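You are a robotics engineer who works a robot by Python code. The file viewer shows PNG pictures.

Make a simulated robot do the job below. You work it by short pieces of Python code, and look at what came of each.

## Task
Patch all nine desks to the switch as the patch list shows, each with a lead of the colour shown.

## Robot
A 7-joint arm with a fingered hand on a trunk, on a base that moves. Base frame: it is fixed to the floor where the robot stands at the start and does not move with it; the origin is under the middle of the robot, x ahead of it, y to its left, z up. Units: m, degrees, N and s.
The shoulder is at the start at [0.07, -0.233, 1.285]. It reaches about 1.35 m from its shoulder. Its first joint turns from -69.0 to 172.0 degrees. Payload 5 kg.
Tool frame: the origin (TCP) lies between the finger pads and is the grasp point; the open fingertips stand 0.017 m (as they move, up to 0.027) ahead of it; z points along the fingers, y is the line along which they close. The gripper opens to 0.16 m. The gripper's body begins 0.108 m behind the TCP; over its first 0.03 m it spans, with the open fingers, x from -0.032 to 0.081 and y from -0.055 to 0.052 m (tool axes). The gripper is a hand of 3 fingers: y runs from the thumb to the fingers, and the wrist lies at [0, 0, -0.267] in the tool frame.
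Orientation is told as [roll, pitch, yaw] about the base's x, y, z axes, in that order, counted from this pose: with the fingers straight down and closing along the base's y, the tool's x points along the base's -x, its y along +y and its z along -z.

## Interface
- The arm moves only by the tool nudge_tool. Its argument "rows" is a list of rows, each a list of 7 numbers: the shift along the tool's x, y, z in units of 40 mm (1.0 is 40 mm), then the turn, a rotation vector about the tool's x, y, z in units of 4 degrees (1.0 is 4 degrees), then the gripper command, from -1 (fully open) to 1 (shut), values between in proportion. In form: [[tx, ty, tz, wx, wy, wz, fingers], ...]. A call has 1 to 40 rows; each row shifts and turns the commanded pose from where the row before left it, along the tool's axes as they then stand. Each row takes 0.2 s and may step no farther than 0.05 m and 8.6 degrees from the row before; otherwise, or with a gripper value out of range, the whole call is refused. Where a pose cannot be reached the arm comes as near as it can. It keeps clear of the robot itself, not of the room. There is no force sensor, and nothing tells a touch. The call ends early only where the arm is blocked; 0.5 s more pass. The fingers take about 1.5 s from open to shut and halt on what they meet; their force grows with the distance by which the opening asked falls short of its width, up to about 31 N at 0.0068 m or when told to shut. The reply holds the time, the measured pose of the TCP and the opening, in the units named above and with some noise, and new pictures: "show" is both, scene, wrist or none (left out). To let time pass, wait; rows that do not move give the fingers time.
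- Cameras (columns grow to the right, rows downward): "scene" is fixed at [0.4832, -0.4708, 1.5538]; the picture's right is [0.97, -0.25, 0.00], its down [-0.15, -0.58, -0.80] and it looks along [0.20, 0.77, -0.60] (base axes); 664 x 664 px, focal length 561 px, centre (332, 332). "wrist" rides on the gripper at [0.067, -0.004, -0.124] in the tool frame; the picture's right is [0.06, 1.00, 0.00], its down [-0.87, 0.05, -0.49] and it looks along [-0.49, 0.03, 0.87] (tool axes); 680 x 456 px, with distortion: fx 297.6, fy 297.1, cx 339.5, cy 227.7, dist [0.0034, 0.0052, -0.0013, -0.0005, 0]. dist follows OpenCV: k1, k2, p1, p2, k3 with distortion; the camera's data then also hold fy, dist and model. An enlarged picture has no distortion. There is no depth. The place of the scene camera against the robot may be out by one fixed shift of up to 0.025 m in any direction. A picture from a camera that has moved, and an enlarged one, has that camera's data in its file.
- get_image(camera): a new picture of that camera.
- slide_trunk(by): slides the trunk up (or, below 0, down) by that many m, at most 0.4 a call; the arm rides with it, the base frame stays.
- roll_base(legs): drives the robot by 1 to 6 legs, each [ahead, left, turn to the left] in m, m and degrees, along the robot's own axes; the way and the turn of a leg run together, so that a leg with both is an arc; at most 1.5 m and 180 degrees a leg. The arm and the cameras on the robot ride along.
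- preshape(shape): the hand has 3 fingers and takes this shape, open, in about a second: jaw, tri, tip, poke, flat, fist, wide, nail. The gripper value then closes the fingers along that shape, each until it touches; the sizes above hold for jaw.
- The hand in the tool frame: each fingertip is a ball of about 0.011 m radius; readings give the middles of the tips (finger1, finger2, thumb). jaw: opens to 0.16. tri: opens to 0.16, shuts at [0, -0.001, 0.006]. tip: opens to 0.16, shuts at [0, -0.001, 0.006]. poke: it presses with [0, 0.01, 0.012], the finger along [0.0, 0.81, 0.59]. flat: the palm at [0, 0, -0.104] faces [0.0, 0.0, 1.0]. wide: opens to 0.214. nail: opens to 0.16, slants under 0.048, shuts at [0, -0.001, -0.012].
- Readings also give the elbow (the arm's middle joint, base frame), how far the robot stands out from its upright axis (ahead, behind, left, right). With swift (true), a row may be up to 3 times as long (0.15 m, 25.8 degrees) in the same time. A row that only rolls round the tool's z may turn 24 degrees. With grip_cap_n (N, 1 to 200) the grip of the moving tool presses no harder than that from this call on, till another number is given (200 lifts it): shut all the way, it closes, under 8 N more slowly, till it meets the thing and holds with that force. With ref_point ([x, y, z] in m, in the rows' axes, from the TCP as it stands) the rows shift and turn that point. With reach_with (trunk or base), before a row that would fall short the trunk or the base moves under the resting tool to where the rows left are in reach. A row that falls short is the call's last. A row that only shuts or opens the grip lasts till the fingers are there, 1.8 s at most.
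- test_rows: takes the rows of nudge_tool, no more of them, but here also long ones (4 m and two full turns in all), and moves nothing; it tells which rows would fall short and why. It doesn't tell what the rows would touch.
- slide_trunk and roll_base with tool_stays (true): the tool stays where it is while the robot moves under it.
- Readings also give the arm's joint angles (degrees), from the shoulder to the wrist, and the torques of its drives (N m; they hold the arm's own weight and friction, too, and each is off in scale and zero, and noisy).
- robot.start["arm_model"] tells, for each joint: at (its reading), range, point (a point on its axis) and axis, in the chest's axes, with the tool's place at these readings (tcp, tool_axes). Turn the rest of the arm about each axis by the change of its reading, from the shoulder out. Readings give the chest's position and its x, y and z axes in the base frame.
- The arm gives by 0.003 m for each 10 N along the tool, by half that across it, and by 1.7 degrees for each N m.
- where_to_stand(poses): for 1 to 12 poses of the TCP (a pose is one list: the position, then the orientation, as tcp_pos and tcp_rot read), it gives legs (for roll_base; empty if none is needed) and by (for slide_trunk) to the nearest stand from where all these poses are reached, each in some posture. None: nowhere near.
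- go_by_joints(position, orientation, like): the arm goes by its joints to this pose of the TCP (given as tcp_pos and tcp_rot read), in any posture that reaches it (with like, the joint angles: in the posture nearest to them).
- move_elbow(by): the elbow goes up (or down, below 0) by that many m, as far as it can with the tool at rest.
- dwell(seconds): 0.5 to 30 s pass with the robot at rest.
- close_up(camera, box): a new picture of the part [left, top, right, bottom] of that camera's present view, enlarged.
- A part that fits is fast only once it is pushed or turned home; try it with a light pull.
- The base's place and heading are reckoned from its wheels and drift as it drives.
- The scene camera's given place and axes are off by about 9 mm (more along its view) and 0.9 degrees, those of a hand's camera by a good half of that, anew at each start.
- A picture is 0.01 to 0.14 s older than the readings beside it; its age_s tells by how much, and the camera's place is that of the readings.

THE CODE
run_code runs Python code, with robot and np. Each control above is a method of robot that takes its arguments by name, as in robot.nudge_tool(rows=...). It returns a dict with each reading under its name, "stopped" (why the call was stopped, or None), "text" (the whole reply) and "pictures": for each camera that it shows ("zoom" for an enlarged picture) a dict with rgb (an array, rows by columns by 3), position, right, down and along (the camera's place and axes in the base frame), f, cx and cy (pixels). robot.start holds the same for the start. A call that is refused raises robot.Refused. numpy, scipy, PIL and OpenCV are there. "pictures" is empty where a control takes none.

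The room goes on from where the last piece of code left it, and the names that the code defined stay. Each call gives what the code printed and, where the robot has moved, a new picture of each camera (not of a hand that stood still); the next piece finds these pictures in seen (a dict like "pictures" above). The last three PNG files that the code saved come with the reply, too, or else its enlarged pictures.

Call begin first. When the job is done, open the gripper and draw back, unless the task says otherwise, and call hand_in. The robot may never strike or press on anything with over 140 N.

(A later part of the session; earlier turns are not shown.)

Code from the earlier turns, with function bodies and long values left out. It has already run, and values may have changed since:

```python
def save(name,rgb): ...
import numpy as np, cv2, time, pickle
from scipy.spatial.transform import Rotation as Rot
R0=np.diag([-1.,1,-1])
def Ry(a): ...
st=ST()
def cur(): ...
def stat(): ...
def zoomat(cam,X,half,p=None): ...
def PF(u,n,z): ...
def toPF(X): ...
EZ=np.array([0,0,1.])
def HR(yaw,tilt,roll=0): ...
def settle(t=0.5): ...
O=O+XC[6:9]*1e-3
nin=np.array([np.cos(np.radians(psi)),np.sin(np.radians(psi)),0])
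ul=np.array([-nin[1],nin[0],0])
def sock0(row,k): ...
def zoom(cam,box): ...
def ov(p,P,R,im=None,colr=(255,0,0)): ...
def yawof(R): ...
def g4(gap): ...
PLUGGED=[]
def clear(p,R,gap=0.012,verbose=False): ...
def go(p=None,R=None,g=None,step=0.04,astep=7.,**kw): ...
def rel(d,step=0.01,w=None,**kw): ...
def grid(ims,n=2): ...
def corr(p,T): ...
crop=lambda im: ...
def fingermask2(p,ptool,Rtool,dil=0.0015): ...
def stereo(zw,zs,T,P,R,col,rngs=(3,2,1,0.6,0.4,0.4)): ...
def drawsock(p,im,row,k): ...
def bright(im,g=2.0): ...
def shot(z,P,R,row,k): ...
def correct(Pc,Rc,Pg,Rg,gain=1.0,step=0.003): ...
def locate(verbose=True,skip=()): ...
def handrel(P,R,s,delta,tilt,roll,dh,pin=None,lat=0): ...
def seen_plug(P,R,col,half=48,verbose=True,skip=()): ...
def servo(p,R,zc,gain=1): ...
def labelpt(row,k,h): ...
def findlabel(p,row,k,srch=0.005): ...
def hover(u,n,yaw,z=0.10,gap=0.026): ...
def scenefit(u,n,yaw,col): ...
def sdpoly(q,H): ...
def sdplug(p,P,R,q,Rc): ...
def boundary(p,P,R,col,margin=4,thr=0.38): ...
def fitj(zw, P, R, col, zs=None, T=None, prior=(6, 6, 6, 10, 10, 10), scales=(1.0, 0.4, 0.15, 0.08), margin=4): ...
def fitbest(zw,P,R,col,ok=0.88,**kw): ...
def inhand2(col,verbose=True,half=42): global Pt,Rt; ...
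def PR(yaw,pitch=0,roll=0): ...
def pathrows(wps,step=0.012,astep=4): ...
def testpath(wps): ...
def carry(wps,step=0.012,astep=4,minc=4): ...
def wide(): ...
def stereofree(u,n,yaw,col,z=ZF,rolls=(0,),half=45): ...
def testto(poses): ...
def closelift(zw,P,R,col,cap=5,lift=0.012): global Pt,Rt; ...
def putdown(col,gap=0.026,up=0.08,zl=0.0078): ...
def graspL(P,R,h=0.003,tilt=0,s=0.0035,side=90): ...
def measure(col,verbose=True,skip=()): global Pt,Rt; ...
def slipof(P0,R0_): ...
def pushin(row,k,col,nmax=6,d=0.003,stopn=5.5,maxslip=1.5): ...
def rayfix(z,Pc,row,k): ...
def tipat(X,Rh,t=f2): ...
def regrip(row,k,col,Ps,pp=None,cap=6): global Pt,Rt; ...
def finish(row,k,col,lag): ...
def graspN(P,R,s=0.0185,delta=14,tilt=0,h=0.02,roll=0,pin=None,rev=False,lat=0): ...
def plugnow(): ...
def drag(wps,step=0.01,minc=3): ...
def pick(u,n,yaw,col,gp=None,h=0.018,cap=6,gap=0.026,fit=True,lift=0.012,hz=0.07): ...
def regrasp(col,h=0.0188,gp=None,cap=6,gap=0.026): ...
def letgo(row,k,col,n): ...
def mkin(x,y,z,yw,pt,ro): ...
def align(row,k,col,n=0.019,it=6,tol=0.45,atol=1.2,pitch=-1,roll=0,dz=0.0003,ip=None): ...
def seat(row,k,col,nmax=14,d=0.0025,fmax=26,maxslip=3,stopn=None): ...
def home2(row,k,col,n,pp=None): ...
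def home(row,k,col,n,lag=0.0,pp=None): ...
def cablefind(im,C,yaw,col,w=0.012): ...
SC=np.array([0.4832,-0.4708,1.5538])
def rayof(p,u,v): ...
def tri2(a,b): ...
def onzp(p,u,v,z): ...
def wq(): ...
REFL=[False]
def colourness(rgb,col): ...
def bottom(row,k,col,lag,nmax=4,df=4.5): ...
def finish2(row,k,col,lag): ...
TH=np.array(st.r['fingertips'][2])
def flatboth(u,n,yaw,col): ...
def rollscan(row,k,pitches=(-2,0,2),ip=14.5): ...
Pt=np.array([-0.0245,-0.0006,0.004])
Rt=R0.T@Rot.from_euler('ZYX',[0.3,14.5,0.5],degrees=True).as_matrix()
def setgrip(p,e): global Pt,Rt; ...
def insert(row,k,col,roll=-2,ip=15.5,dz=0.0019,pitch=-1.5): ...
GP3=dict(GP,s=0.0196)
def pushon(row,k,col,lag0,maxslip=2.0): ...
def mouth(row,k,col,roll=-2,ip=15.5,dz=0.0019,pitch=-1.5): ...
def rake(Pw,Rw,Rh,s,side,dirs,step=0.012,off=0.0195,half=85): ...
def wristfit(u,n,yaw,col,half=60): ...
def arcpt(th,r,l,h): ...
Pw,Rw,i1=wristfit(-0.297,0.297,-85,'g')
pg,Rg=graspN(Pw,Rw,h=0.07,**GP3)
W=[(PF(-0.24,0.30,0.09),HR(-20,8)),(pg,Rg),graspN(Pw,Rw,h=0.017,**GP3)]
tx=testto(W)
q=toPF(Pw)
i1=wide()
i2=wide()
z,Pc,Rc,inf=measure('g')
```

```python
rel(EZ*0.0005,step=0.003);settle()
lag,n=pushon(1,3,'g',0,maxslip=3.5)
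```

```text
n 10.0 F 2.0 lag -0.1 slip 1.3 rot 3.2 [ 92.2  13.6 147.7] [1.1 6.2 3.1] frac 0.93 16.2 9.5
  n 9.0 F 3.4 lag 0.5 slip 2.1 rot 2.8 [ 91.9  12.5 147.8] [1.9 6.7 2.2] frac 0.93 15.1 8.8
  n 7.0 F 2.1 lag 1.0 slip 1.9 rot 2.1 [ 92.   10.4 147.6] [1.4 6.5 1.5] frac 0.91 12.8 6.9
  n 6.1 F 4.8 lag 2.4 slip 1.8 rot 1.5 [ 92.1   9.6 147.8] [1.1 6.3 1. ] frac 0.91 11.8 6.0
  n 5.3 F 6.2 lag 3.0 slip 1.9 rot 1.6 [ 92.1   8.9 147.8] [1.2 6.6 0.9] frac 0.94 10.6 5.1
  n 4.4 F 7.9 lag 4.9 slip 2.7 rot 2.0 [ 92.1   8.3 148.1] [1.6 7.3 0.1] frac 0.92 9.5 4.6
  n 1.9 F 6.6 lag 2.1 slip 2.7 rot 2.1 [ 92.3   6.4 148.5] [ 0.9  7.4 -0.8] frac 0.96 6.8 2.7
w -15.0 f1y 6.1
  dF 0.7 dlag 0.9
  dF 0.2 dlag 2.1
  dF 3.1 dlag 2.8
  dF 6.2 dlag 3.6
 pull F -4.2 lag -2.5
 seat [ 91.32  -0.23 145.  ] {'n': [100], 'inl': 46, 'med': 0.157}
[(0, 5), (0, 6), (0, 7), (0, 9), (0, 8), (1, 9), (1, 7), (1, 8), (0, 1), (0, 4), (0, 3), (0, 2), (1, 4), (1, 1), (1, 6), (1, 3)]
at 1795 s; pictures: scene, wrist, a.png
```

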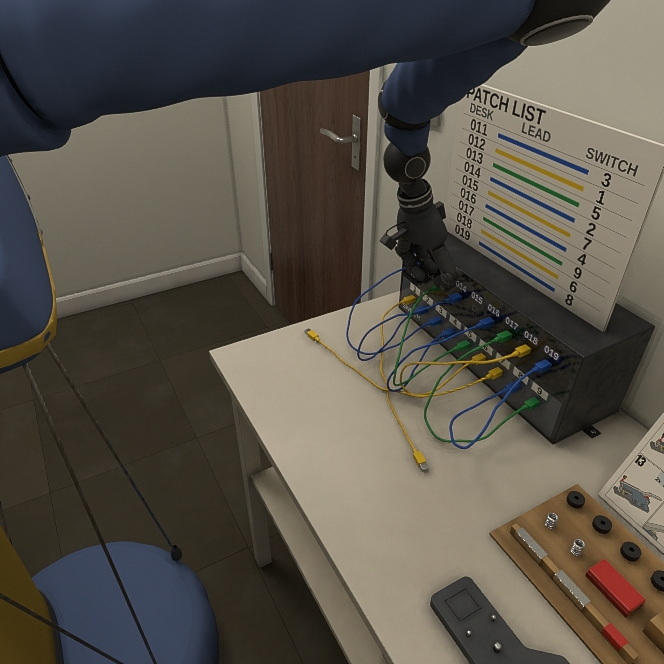

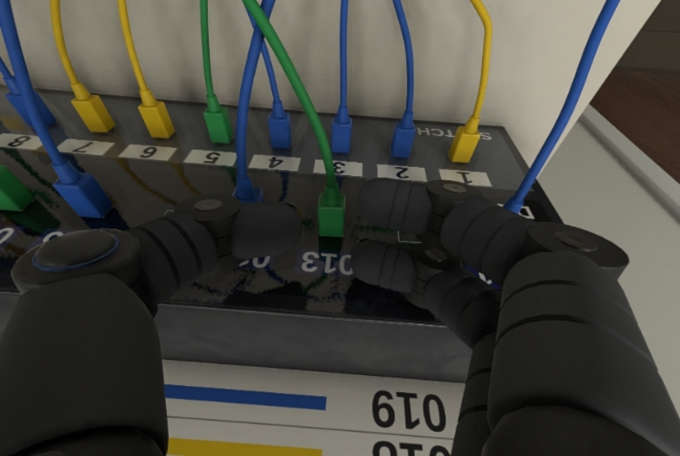

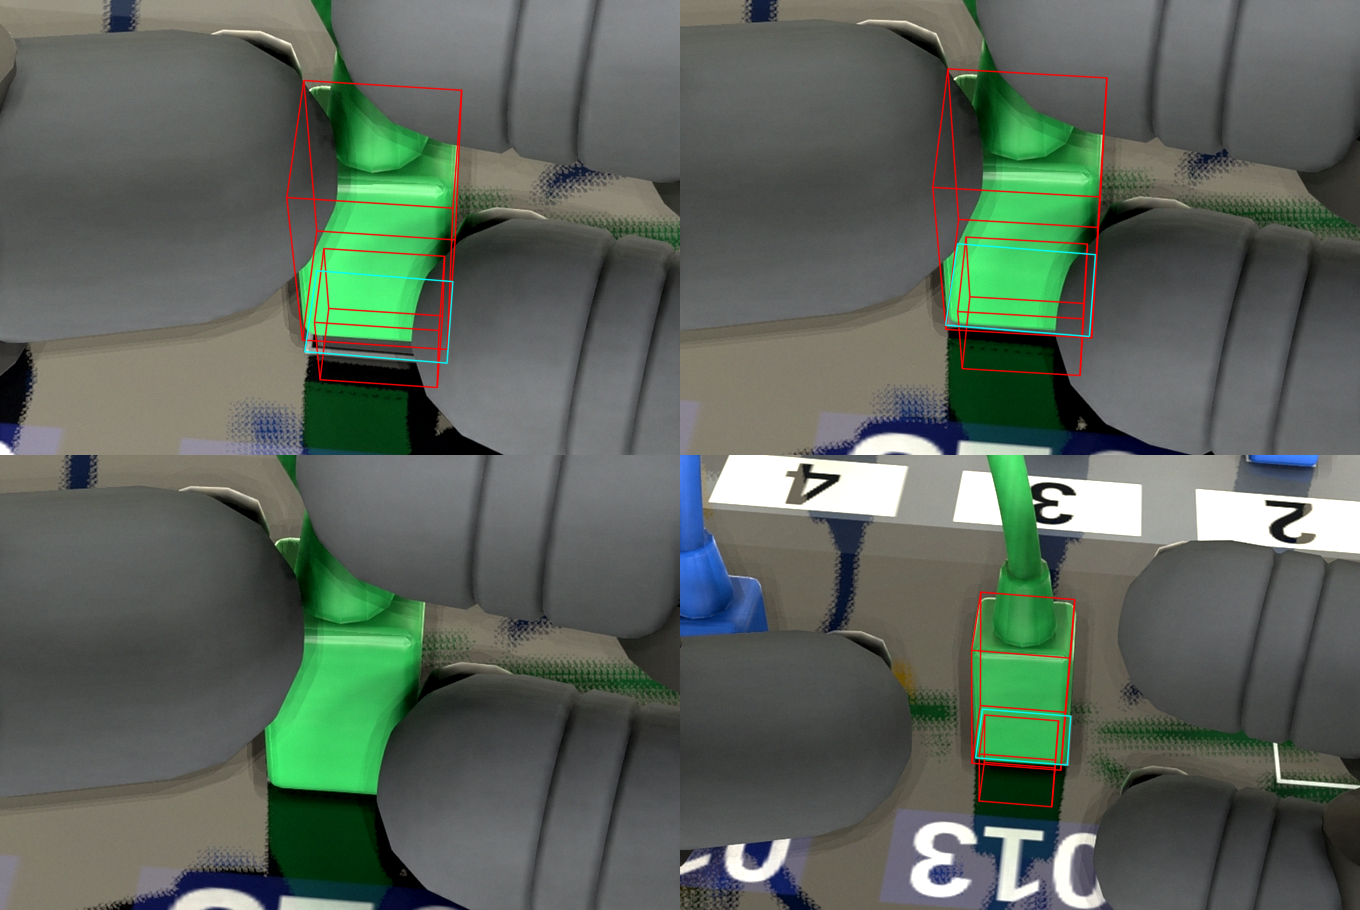

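```python
rel(EZ*0.04-nin*0.03,step=0.012)
Rh=HR(100,0,8);p1=tipat(PF(0.232,0.205,0.06),Rh,TH);print(testto([(PF(0.2,0.28,0.21),HR(50,5)),(p1+EZ*0.1,Rh),(p1-EZ*0.05,Rh)]))
go(PF(0.2,0.28,0.21),HR(50,5));go(p1+EZ*0.11-nin*0.03,Rh,g=-1);go(p1-nin*0.03,Rh);settle()
Pw,Rw,i1=wristfit(0.245,0.228,98,'y');save('b.png',i1);save('a.png',zoom('scene',[240,230,480,470])['rgb'])
```

```text
every row is in reach
wrist [244.  229.1   6.1] 99.0 {'n': [126], 'inl': 73, 'med': 0.124}
at 1803 s; pictures: scene, wrist, b.png, a.png
```

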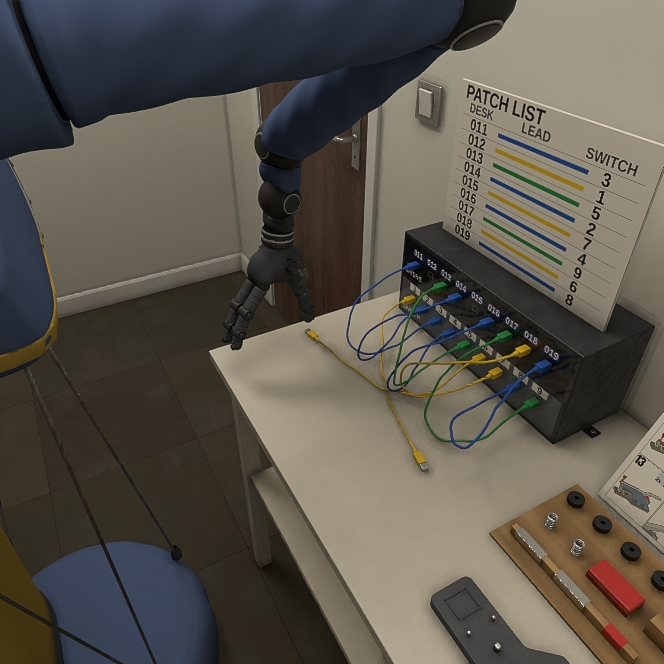

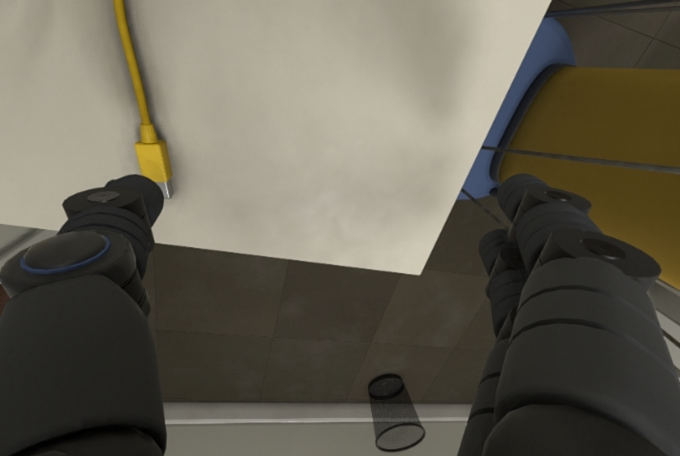

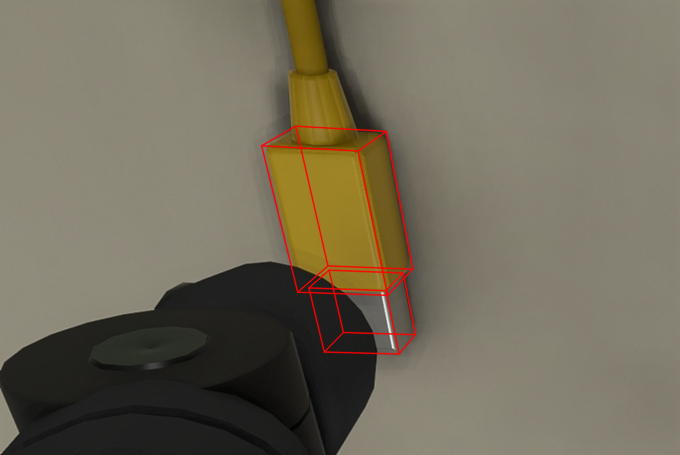

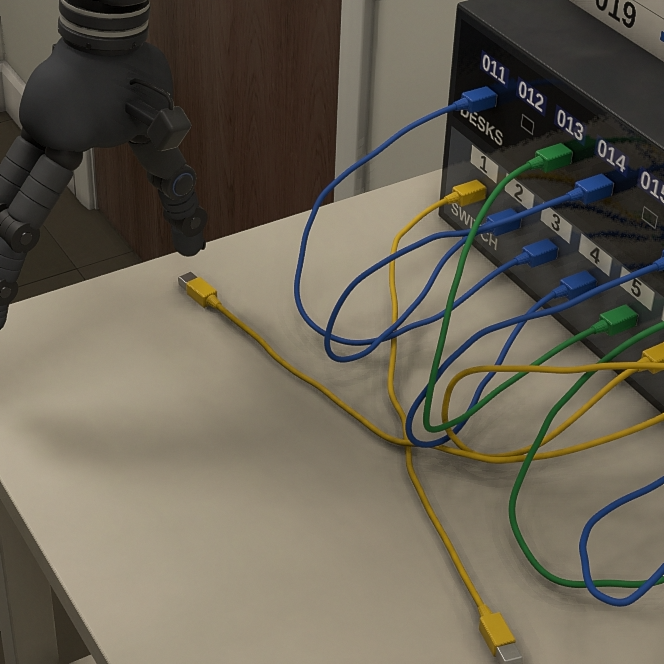

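```python
X=Pw-Rw[:,0]*0.0175-Rw[:,1]*0.0215;X[2]=O[2]+0.0152
go(tipat(X+EZ*0.016,Rh,TH),Rh,step=0.008);settle();p,R=cur();e=X+EZ*0.016-(p+R@TH)
rel(e*[0.5,0.5,0]-EZ*0.015,step=0.003);settle();p,R=cur();print('thumb',(toPF(p+R@TH)*1e3).round(1),'aim',(toPF(X)*1e3).round(1));ims=[zoomat('wrist',X,85)['rgb']]
for dd in(189,195,200):
    rel(PR(dd)[:,0]*0.018,step=0.003);settle();p,R=cur();ims.append(zoomat('wrist',p+R@TH+PR(190)[:,0]*0.01,85)['rgb']);print((toPF(p+R@TH)*1e3).round(1))
rel(-PR(195)[:,0]*0.005+EZ*0.004,step=0.003);rel(EZ*0.04,step=0.015);settle()
save('a.png',grid(ims));Pw,Rw,zs=scenefit(0.226,0.282,112,'y');save('b.png',ov(zs,Pw,Rw))
```

```text
thumb [229.7 205.3  15. ] aim [230.1 205.1  15.2]
[226.4 221.9  15.5]
[221.8 240.4  15.7]
[216.  257.2  16.1]
scene [227.6 282.    6.1] 114.7 {'n': [63], 'inl': 49, 'med': 0.109}
at 1816 s; pictures: scene, wrist, a.png, b.png
```

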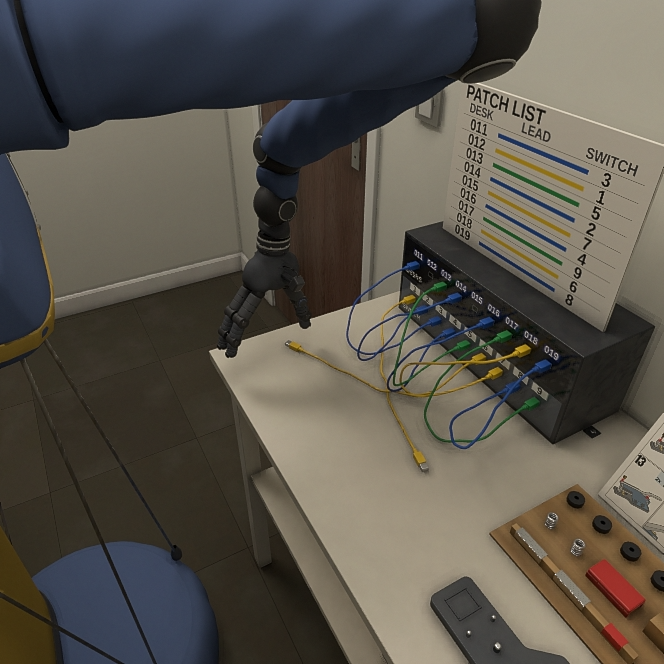

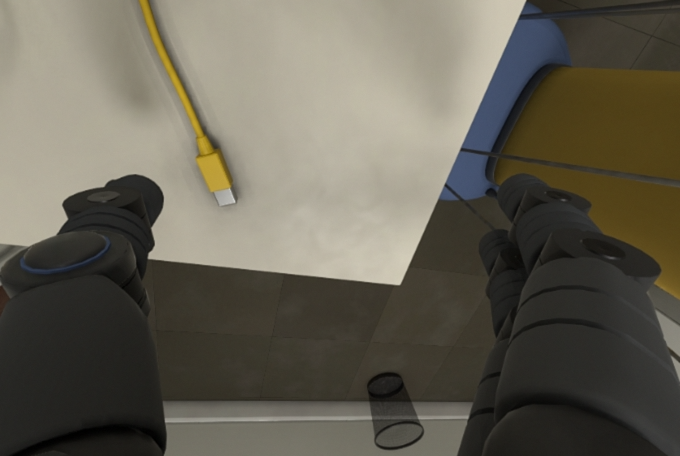

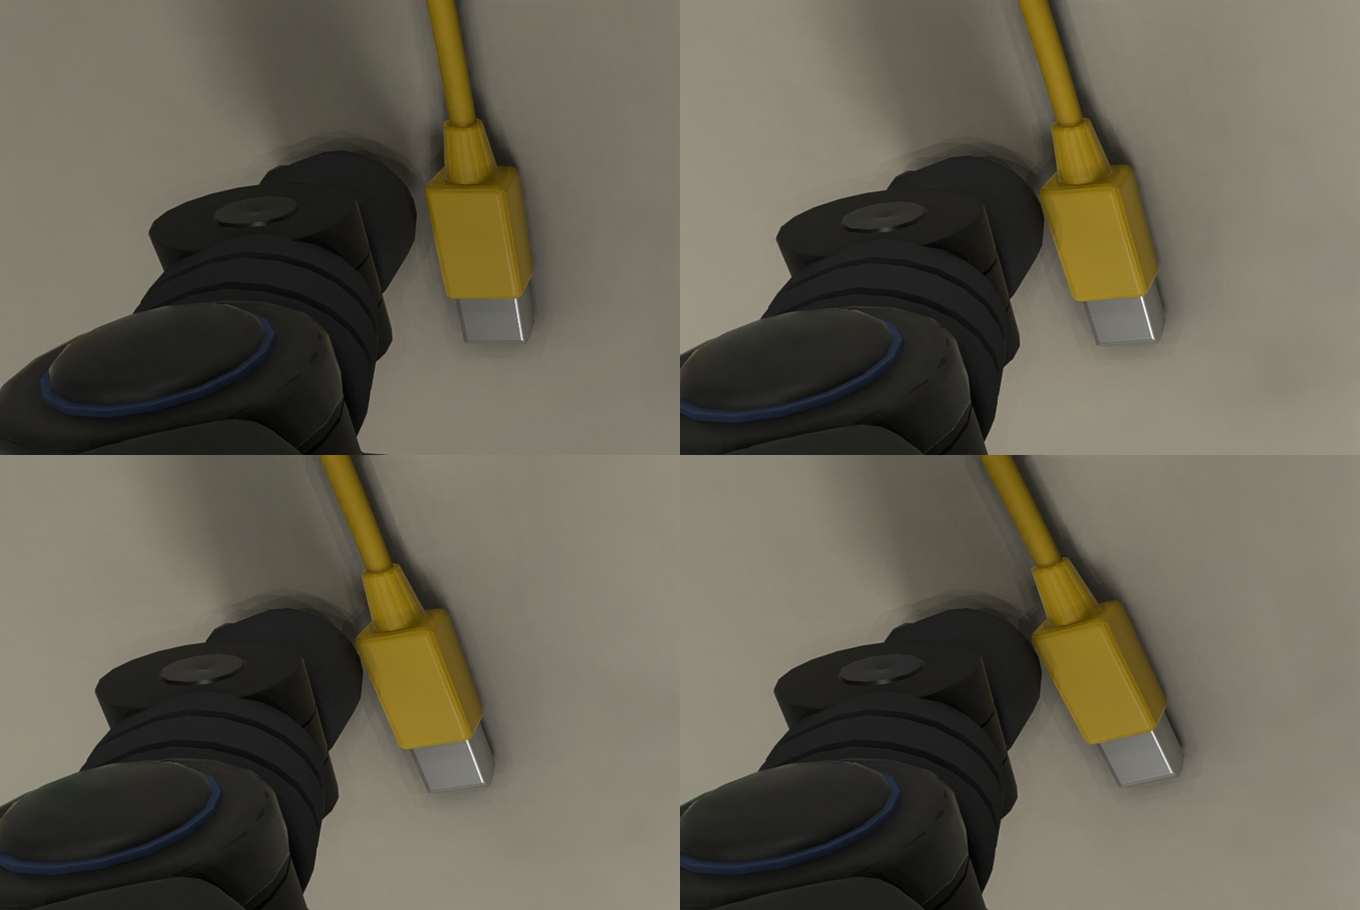

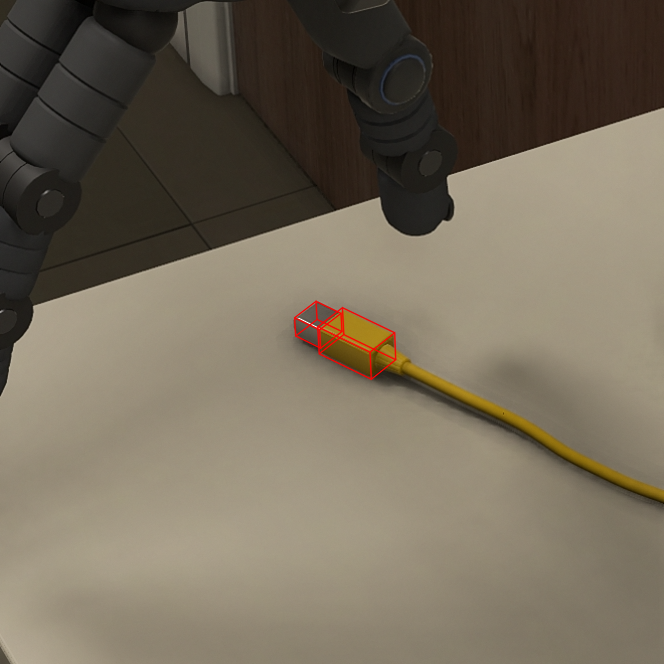

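```python
import inspect
print(PLUGGED)
try: stat()
except Exception as e: print(e)
a=robot.get_image(camera='scene'); b=robot.get_image(camera='wrist')
from PIL import Image
Image.fromarray(a['pictures']['scene']['rgb']).save('a.png'); Image.fromarray(b['pictures']['wrist']['rgb']).save('b.png')
```

```text
[(0, 5), (0, 6), (0, 7), (0, 9), (0, 8), (1, 9), (1, 7), (1, 8), (0, 1), (0, 4), (0, 3), (0, 2), (1, 4), (1, 1), (1, 6), (1, 3)]
t 1816.5 pos [0.5675, 0.4124, 0.8751] rot [7.9, -0.4, 114.8] gap 0.1594 err [ 0.9 -2.1 -2.2] [ 0.4   0.08 -0.28] q [94.5, 10.5, -124.1, 115.8, -57.4, -2.1, 0.6] chest [0.0897, 0.2496, 1.4425]
at 1816 s; pictures: a.png, b.png
```

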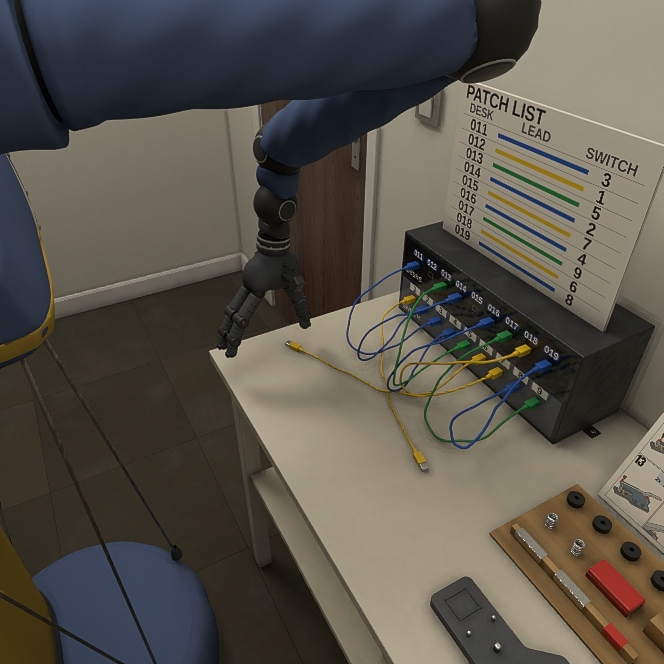

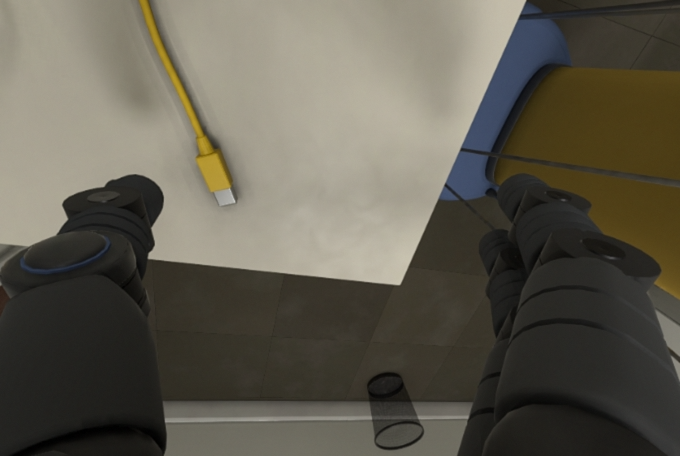

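```python
inf=pick(0.2276,0.282,114.7,'y',gp=GP3,h=0.0168,cap=7.5,gap=0.025,fit=False);wq();print(inf)
```

```text
flat [226.2 282.    6.1] 114.0 {'n': [112], 'inl': 103, 'med': 0.087} | freez [224.9 281.3   7.8] {'n': [113], 'inl': 110, 'med': 0.016}
flat [225.6 282.4   6.1] 114.0 {'n': [111], 'inl': 66, 'med': 0.058} | freez [223.6 281.5   8.3] {'n': [112], 'inl': 109, 'med': 0.016}
flat [226.4 282.7   6.1] 114.0 {'n': [108], 'inl': 64, 'med': 0.061} | freez [224.2 281.7   8.3] {'n': [108], 'inl': 105, 'med': 0.014}
 off (along,lat,up) [ 1.1 -1.1 -1.1]
flat [225.9 280.9   6.1] 114.0 {'n': [108], 'inl': 95, 'med': 0.08} | freez [224.3 280.2   7.7] {'n': [108], 'inl': 105, 'med': 0.018}
 off (along,lat,up) [-0.6 -0.2  0.2]
inhand [-22.2   0.6  -0.7] [ 3.9 15.2 -0.9] {'inl': 100, 'n': [105, 0], 'med': 0.024, 'frac': 0.98, 'cost': 0.73} [[0.0145, 0.0077, -0.012], [-0.0149, 0.0137, -0.0123], [0.0004, -0.0174, -0.0127]]
inhand [-23.8  -0.5   2.7] [ 1.  13.2 -6.5] {'inl': 89, 'n': [98, 0], 'med': 0.019, 'frac': 0.95, 'cost': 0.76} [[0.0144, 0.0071, -0.0113], [-0.015, 0.0137, -0.0111], [-0.0006, -0.0157, -0.0126]]
t 1827.7 pos [0.6348, 0.4338, 0.8153] rot [-0.8, -10.9, 134.2] gap 0.0026 err [ 0.1  1.2 -0.2] [-0.16  0.08  0.14] q [87.2, 18.1, -123.2, 108.2, -48.5, -7.5, -34.3] chest [0.0894, 0.2478, 1.4461]
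w -18.0 f1y 7.1
{'inl': 89, 'n': [98, 0], 'med': 0.019, 'frac': 0.95, 'cost': 0.76}
at 1828 s; pictures: scene, wrist, a.png
```

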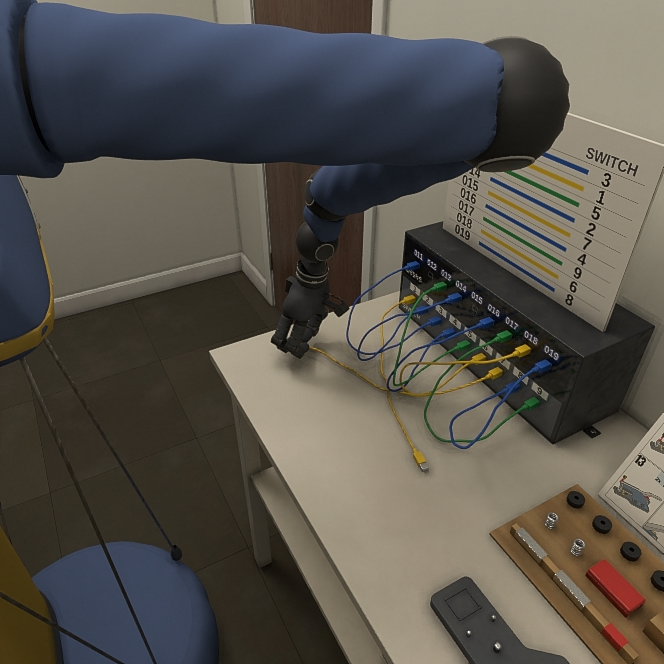

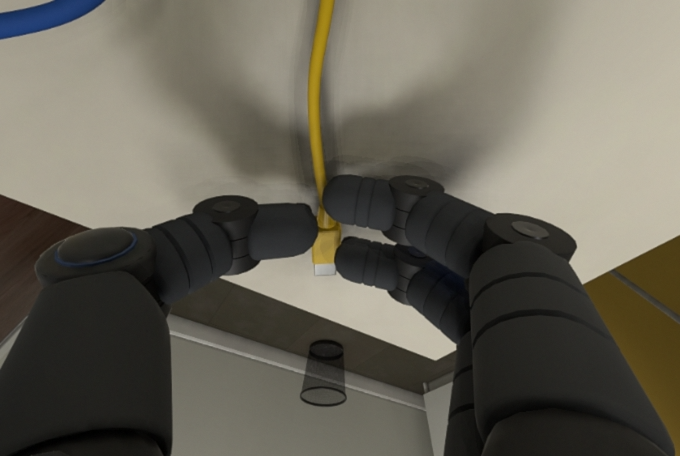

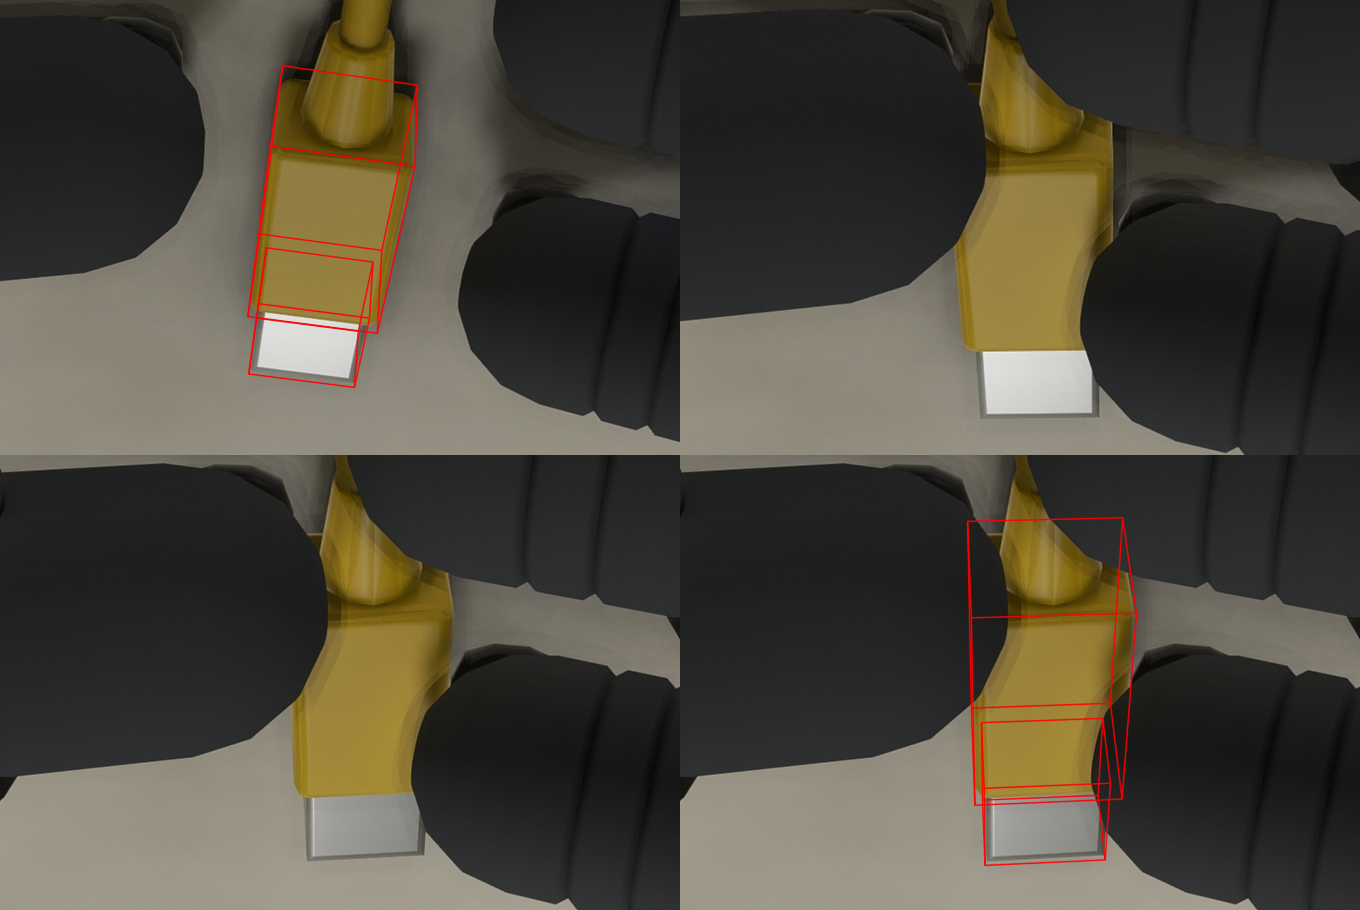

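```python
carry([(0.215,0.288,0.04,118,0,0),(0.13,0.335,0.045,135,0,0),(0.05,0.365,0.045,152,0,0),(-0.03,0.375,0.045,172,0,0)])
z,Pc,Rc,inf=measure('y') if False else (None,None,None,None)
zw,P,Rr,inf=inhand2('y');wq();stat()
save('a.png',zoomat('scene',PF(0,0.15,0.05),130)['rgb'])
```

```text
inhand [-24.3  -0.7   3.9] [ 0.2 14.3 -7.7] {'inl': 92, 'n': [100, 0], 'med': 0.012, 'frac': 0.96, 'cost': 0.8} [[0.0144, 0.0071, -0.0113], [-0.015, 0.0137, -0.0111], [-0.0006, -0.0157, -0.0126]]
w -17.6 f1y 7.1
t 1833.8 pos [0.6175, 0.1809, 0.8427] rot [6.9, -13.0, -175.8] gap 0.002 err [-1.  -1.   0.5] [ 0.   -0.   -0.31] q [90.8, 34.4, -125.9, 119.3, -64.9, -3.2, -89.4] chest [0.0887, 0.2462, 1.4367]
at 1834 s; pictures: scene, wrist, a.png
```

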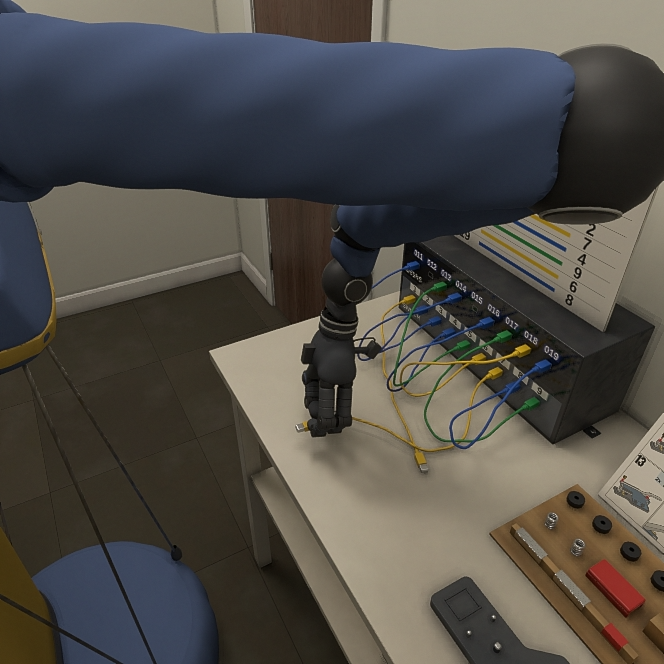

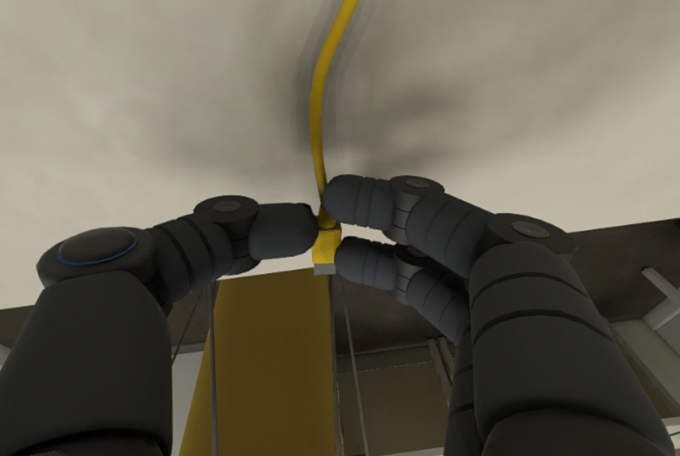

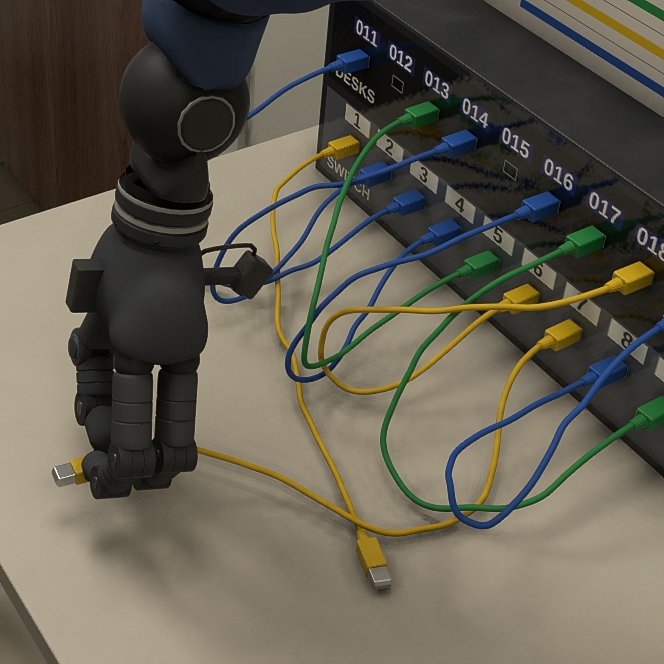

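```python
carry([(-0.02,0.365,0.08,160,0,0),(0.0,0.335,0.13,130,0,0),(0.015,0.28,0.175,95,0,0)])
zw,P,Rr,inf=inhand2('y');wq();stat()
save('a.png',zoomat('scene',PF(0,0.15,0.08),130)['rgb'])
```

```text
inhand [-24.2  -0.7   4. ] [ 0.1 14.1 -7.4] {'inl': 90, 'n': [100, 0], 'med': 0.015, 'frac': 0.91, 'cost': 1.27} [[0.0144, 0.0071, -0.0113], [-0.015, 0.0137, -0.0111], [-0.0006, -0.0157, -0.0126]]
w -17.6 f1y 7.1
t 1839.0 pos [0.6824, 0.2257, 0.9729] rot [8.2, -14.4, 107.9] gap 0.002 err [0.2 0.7 0.1] [0.17 0.22 0.06] q [95.6, 47.9, -112.6, 122.0, -62.1, 6.2, -22.3] chest [0.0894, 0.2456, 1.4303]
at 1839 s; pictures: scene, wrist, a.png
```

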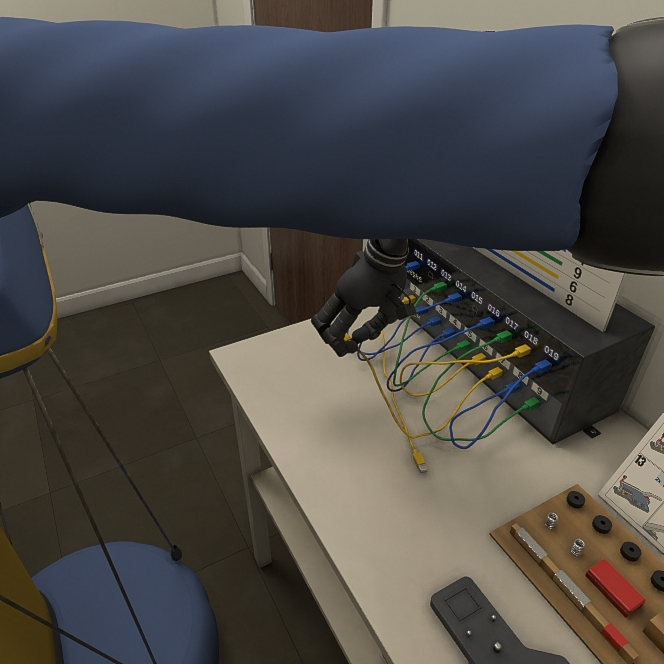

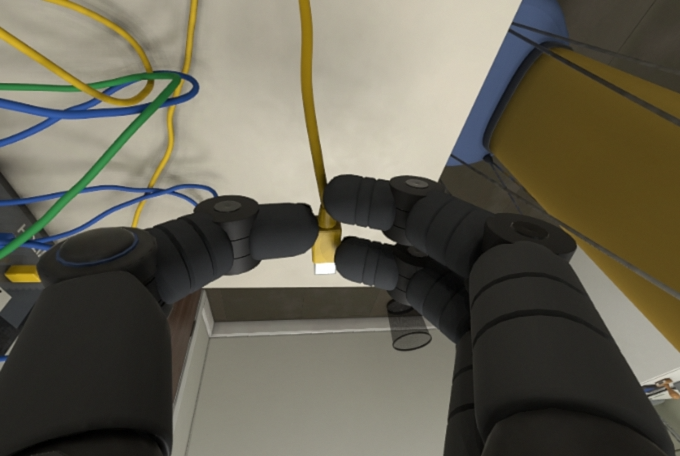

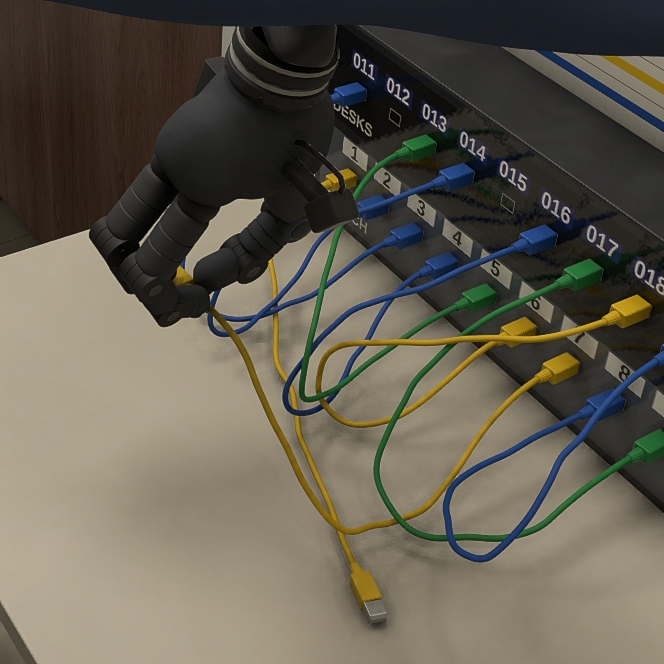

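```python
print(np.linalg.norm(np.array(st.r['elbow'])-SC), st.r['elbow'])
carry([(0.022,0.22,0.195,68,0,0),(0.018,0.15,0.2,38,0,0),(0.004,0.085,0.192,10,0,0),(0,0.06,0.18,0,0,0)])
print(np.linalg.norm(np.array(st.r['elbow'])-SC), st.r['elbow'])
z,Pc,Rc,inf=measure('y');wq();stat()
rollscan(1,5,pitches=(-2,),ip=15.0)
save('a.png',zoomat('scene',PF(0,0.12,0.1),130)['rgb'])
```

```text
0.32587853565400715 [0.6943, -0.2427, 1.4558]
0.3913377441545858 [0.7257, -0.1871, 1.4361]
tool [-24.   -0.8   3.7] [-0.1 13.  -7.3] | PF [ -0.   61.5 181.2] [-0.3 -1.6  0. ] frac 0.91 ns 3
w -17.5 f1y 7.1
t 1845.0 pos [0.8669, 0.2838, 0.9774] rot [7.6, -14.3, 13.2] gap 0.002 err [-0.4 -1.9 -0.6] [ 0.03 -0.31  0.03] q [93.6, 41.7, -106.7, 110.9, -63.3, -13.4, 66.8] chest [0.09, 0.2477, 1.4213]
-2 [(-6, (-3.3, 37)), (-4, (-4.4, 37)), (-2, (-5.5, 37)), (0, (-6.5, 37)), (2, (-7.3, 38)), (4, (-8.0, 38))]
at 1845 s; pictures: scene, wrist, a.png
```

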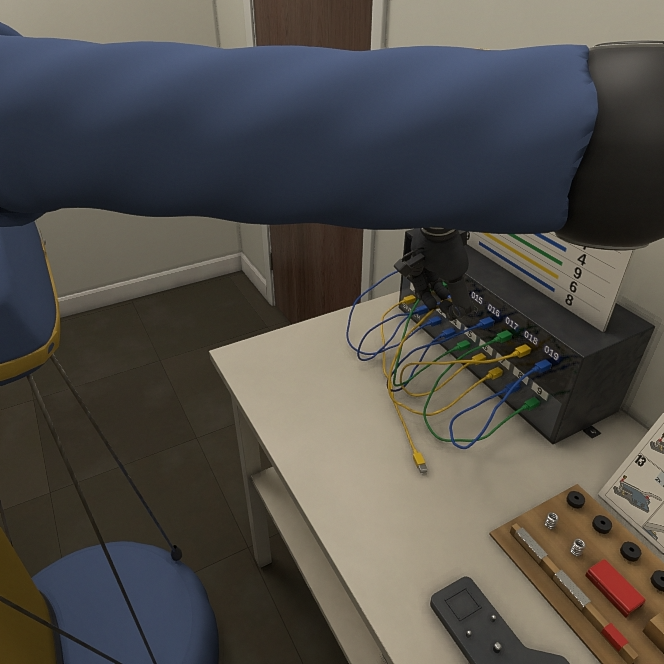

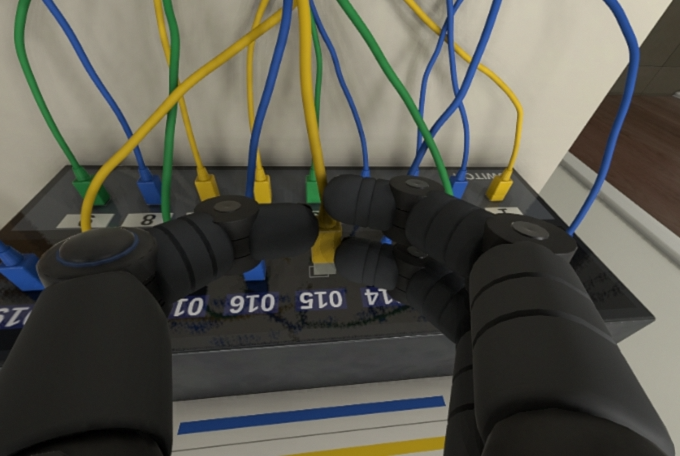

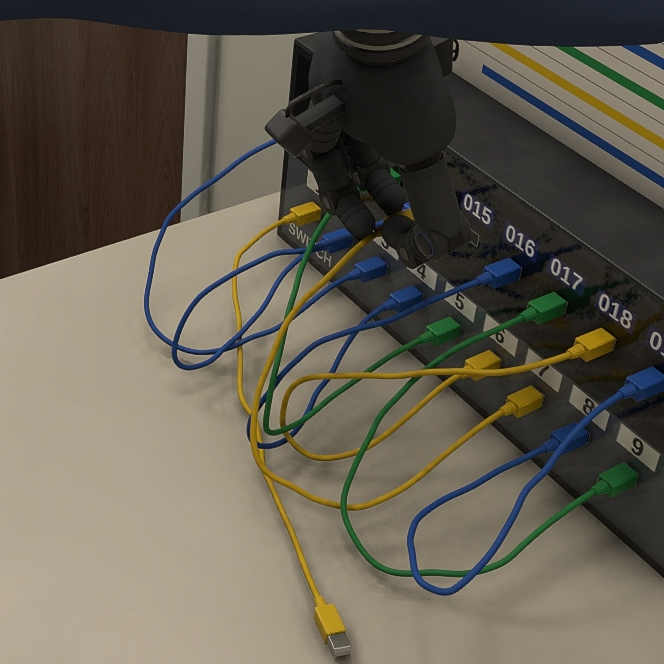

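```python
e=Rot.from_matrix(R0@Rt).as_euler('ZYX',degrees=True);print(e)
for ip in (13,15):
  Rt2=Rt@Ry(ip-e[1])
  for pit in (-4,-2,0):
    for ro in (-10,-8,-6,-4,-2):
        Rh=PR(0,pit,ro)@Rt2.T
        print(ip,pit,ro,[clear(sock0(1,5)-nin*n-Rh@Pt,Rh,0.012).get('plugs') for n in (0.002,0.006,0.01,0.0155,0.019)])
```

```text
[-0.129  13.0352 -7.3186]
13 -4 -10 [(-0.3, 20), (-0.3, 20), (-0.3, 20), (0.0, 20), (1.3, 20)]
13 -4 -8 [(-0.7, 37), (1.1, 20), (1.1, 20), (1.4, 20), (2.5, 20)]
13 -4 -6 [(-1.9, 37), (0.0, 37), (2.4, 20), (2.7, 20), (3.7, 20)]
13 -4 -4 [(-3.2, 37), (-1.0, 37), (1.9, 37), (4.0, 20), (5.0, 20)]
13 -4 -2 [(-4.4, 37), (-1.9, 37), (1.2, 37), (5.4, 20), (6.2, 20)]
13 -2 -10 [(-0.7, 20), (-0.7, 20), (-0.7, 20), (-0.2, 20), (1.3, 20)]
13 -2 -8 [(-1.3, 37), (0.6, 20), (0.6, 20), (1.1, 20), (2.4, 20)]
13 -2 -6 [(-2.6, 37), (-0.4, 37), (2.0, 20), (2.4, 20), (3.6, 20)]
13 -2 -4 [(-3.8, 37), (-1.3, 37), (1.8, 37), (3.7, 20), (4.9, 20)]
13 -2 -2 [(-4.9, 37), (-2.2, 37), (1.1, 37), (5.1, 20), (6.1, 20)]
13 0 -10 [(-1.2, 20), (-1.2, 20), (-1.2, 20), (-0.5, 20), (1.2, 20)]
13 0 -8 [(-2.0, 37), (0.2, 20), (0.2, 20), (0.8, 20), (2.4, 20)]
13 0 -6 [(-3.2, 37), (-0.7, 37), (1.6, 20), (2.1, 20), (3.5, 20)]
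13 0 -4 [(-4.4, 37), (-1.6, 37), (1.7, 37), (3.5, 20), (4.8, 20)]
13 0 -2 [(-5.5, 37), (-2.5, 37), (1.0, 37), (4.8, 20), (6.0, 20)]
15 -4 -10 [(-0.7, 20), (-0.7, 20), (-0.7, 20), (-0.1, 20), (1.4, 20)]
15 -4 -8 [(-1.4, 37), (0.5, 37), (0.7, 20), (1.2, 20), (2.5, 20)]
15 -4 -6 [(-2.7, 37), (-0.5, 37), (2.0, 20), (2.5, 20), (3.7, 20)]
15 -4 -4 [(-3.8, 37), (-1.4, 37), (1.7, 37), (3.8, 20), (4.9, 20)]
15 -4 -2 [(-5.0, 37), (-2.3, 37), (1.1, 37), (5.1, 20), (6.1, 20)]
15 -2 -10 [(-1.2, 20), (-1.2, 20), (-1.2, 20), (-0.4, 20), (1.4, 20)]
15 -2 -8 [(-2.1, 37), (0.1, 37), (0.2, 20), (0.9, 20), (2.5, 20)]
15 -2 -6 [(-3.3, 37), (-0.8, 37), (1.6, 20), (2.2, 20), (3.6, 20)]
15 -2 -4 [(-4.4, 37), (-1.7, 37), (1.6, 37), (3.5, 20), (4.8, 20)]
15 -2 -2 [(-5.5, 37), (-2.5, 37), (1.0, 37), (4.8, 20), (6.0, 20)]
15 0 -10 [(-1.7, 20), (-1.7, 20), (-1.7, 20), (-0.6, 20), (1.3, 20)]
15 0 -8 [(-2.7, 37), (-0.3, 20), (-0.3, 20), (0.7, 20), (2.4, 20)]
15 0 -6 [(-3.8, 37), (-1.1, 37), (1.1, 20), (2.0, 20), (3.6, 20)]
15 0 -4 [(-4.9, 37), (-1.9, 37), (1.5, 37), (3.3, 20), (4.7, 20)]
15 0 -2 [(-5.9, 37), (-2.7, 37), (1.0, 37), (4.6, 20), (5.9, 20)]
at 1845 s; pictures: none, as the robot has not moved
```

```python
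carry([(0,0.046,0.168,0,-1,-3),(0,0.033,0.157,0,-1.5,-4.5)],minc=2)
mouth(1,5,'y',roll=-4.5,ip=13,dz=0.0027);wq()
```

```text
tool [-23.8  -0.8   3.6] [-0.1 14.6 -7.3] | PF [  1.5  34.7 158.6] [-0.   2.7 -4.5] frac 0.94 ns 4
tool [-24.1  -0.8   3.6] [-0.2 11.7 -7.4] | PF [  0.3  17.5 147.4] [-0.4  0.4 -4.4] frac 0.91 ns 3
clear {'table': (143.6, 15), 'panel': (18.7, 21), 'list': (64.8, 60), 'plugs': (6.2, 20)}
tool [-24.   -0.8   3.7] [-0.2 12.5 -7.4] | PF [  0.1  16.2 146.8] [-0.2  1.3 -4.3] frac 0.91 ns 2
tool [-24.   -0.8   3.6] [-0.2 12.5 -7.3] | PF [  0.4  16.1 147.8] [-0.2  1.2 -4.2] frac 0.92 ns 2
w -17.6 f1y 7.1
at 1851 s; pictures: scene, wrist, a.png, b.png
```

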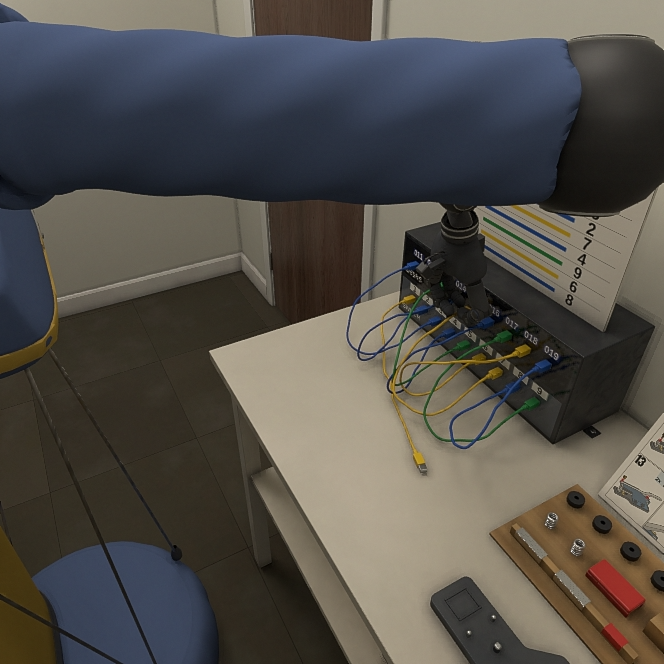

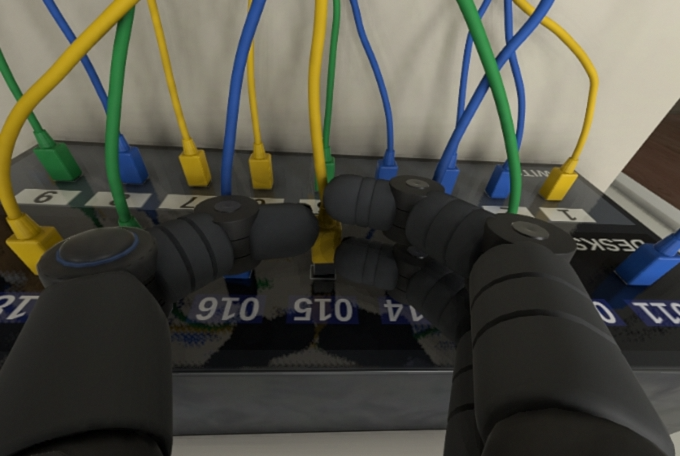

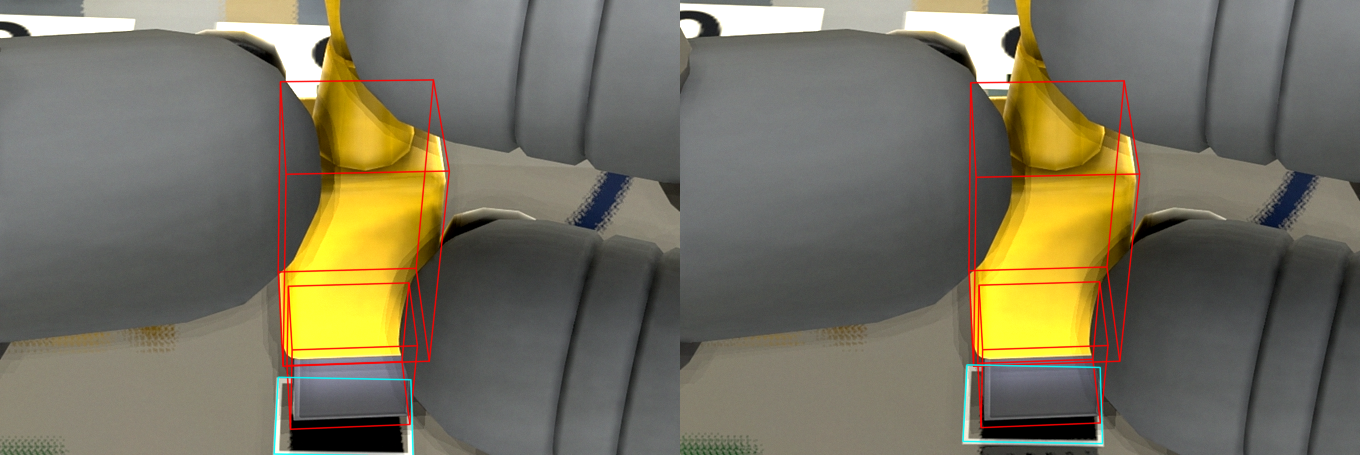

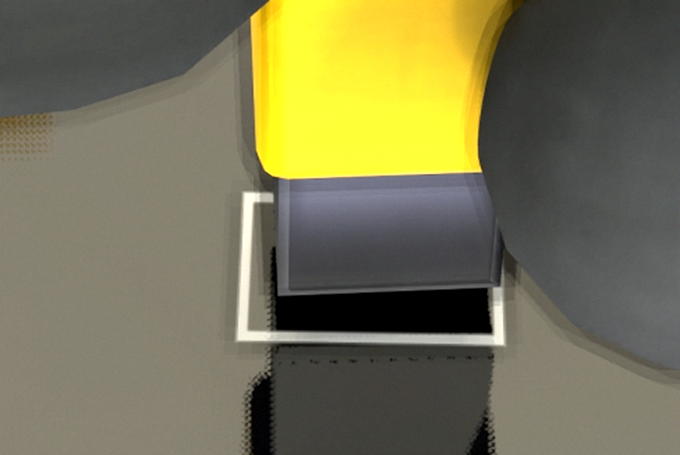

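```python
rel(-ul*0.0005,step=0.003);settle()
REFL[0]=True
b0=bright(zoomat('wrist',sock0(1,5)-nin*0.003,22)['rgb'])
z,Pc,Rc,ims,lag,n=seat(1,5,'y',maxslip=3.0,stopn=8.6,d=0.002,nmax=5);wq();print(lag,n)
save('a.png',grid(ims[-2:]));save('b.png',grid([b0,bright(zoomat('wrist',sock0(1,5)-nin*0.003,22)['rgb'])]))
```

```text
n 11.7 F 0.0 lag -0.6 slip 0.1 rot 0.6 [ -0.5  14.4 147.5] [-0.3  1.9 -4.2] frac 0.95 15.7 5.9
  n 10.1 F 0.6 lag 0.6 slip 0.4 rot 1.9 [ -0.6  13.2 148. ] [ 0.   3.  -3.5] frac 0.97 14.2 6.2
  n 8.9 F 4.0 lag 0.5 slip 0.4 rot 2.7 [ -0.3  12.3 148.3] [ 0.2  3.4 -2.1] frac 0.95 12.6 4.5
  n 7.9 F 4.5 lag 1.5 slip 0.8 rot 4.0 [ -0.5  11.7 148.7] [ 0.6  4.6 -1.6] frac 0.94 11.7 4.0
w -17.1 f1y 7.1
1.5046082641125023 7.93369396460466
at 1856 s; pictures: scene, wrist, a.png, b.png
```

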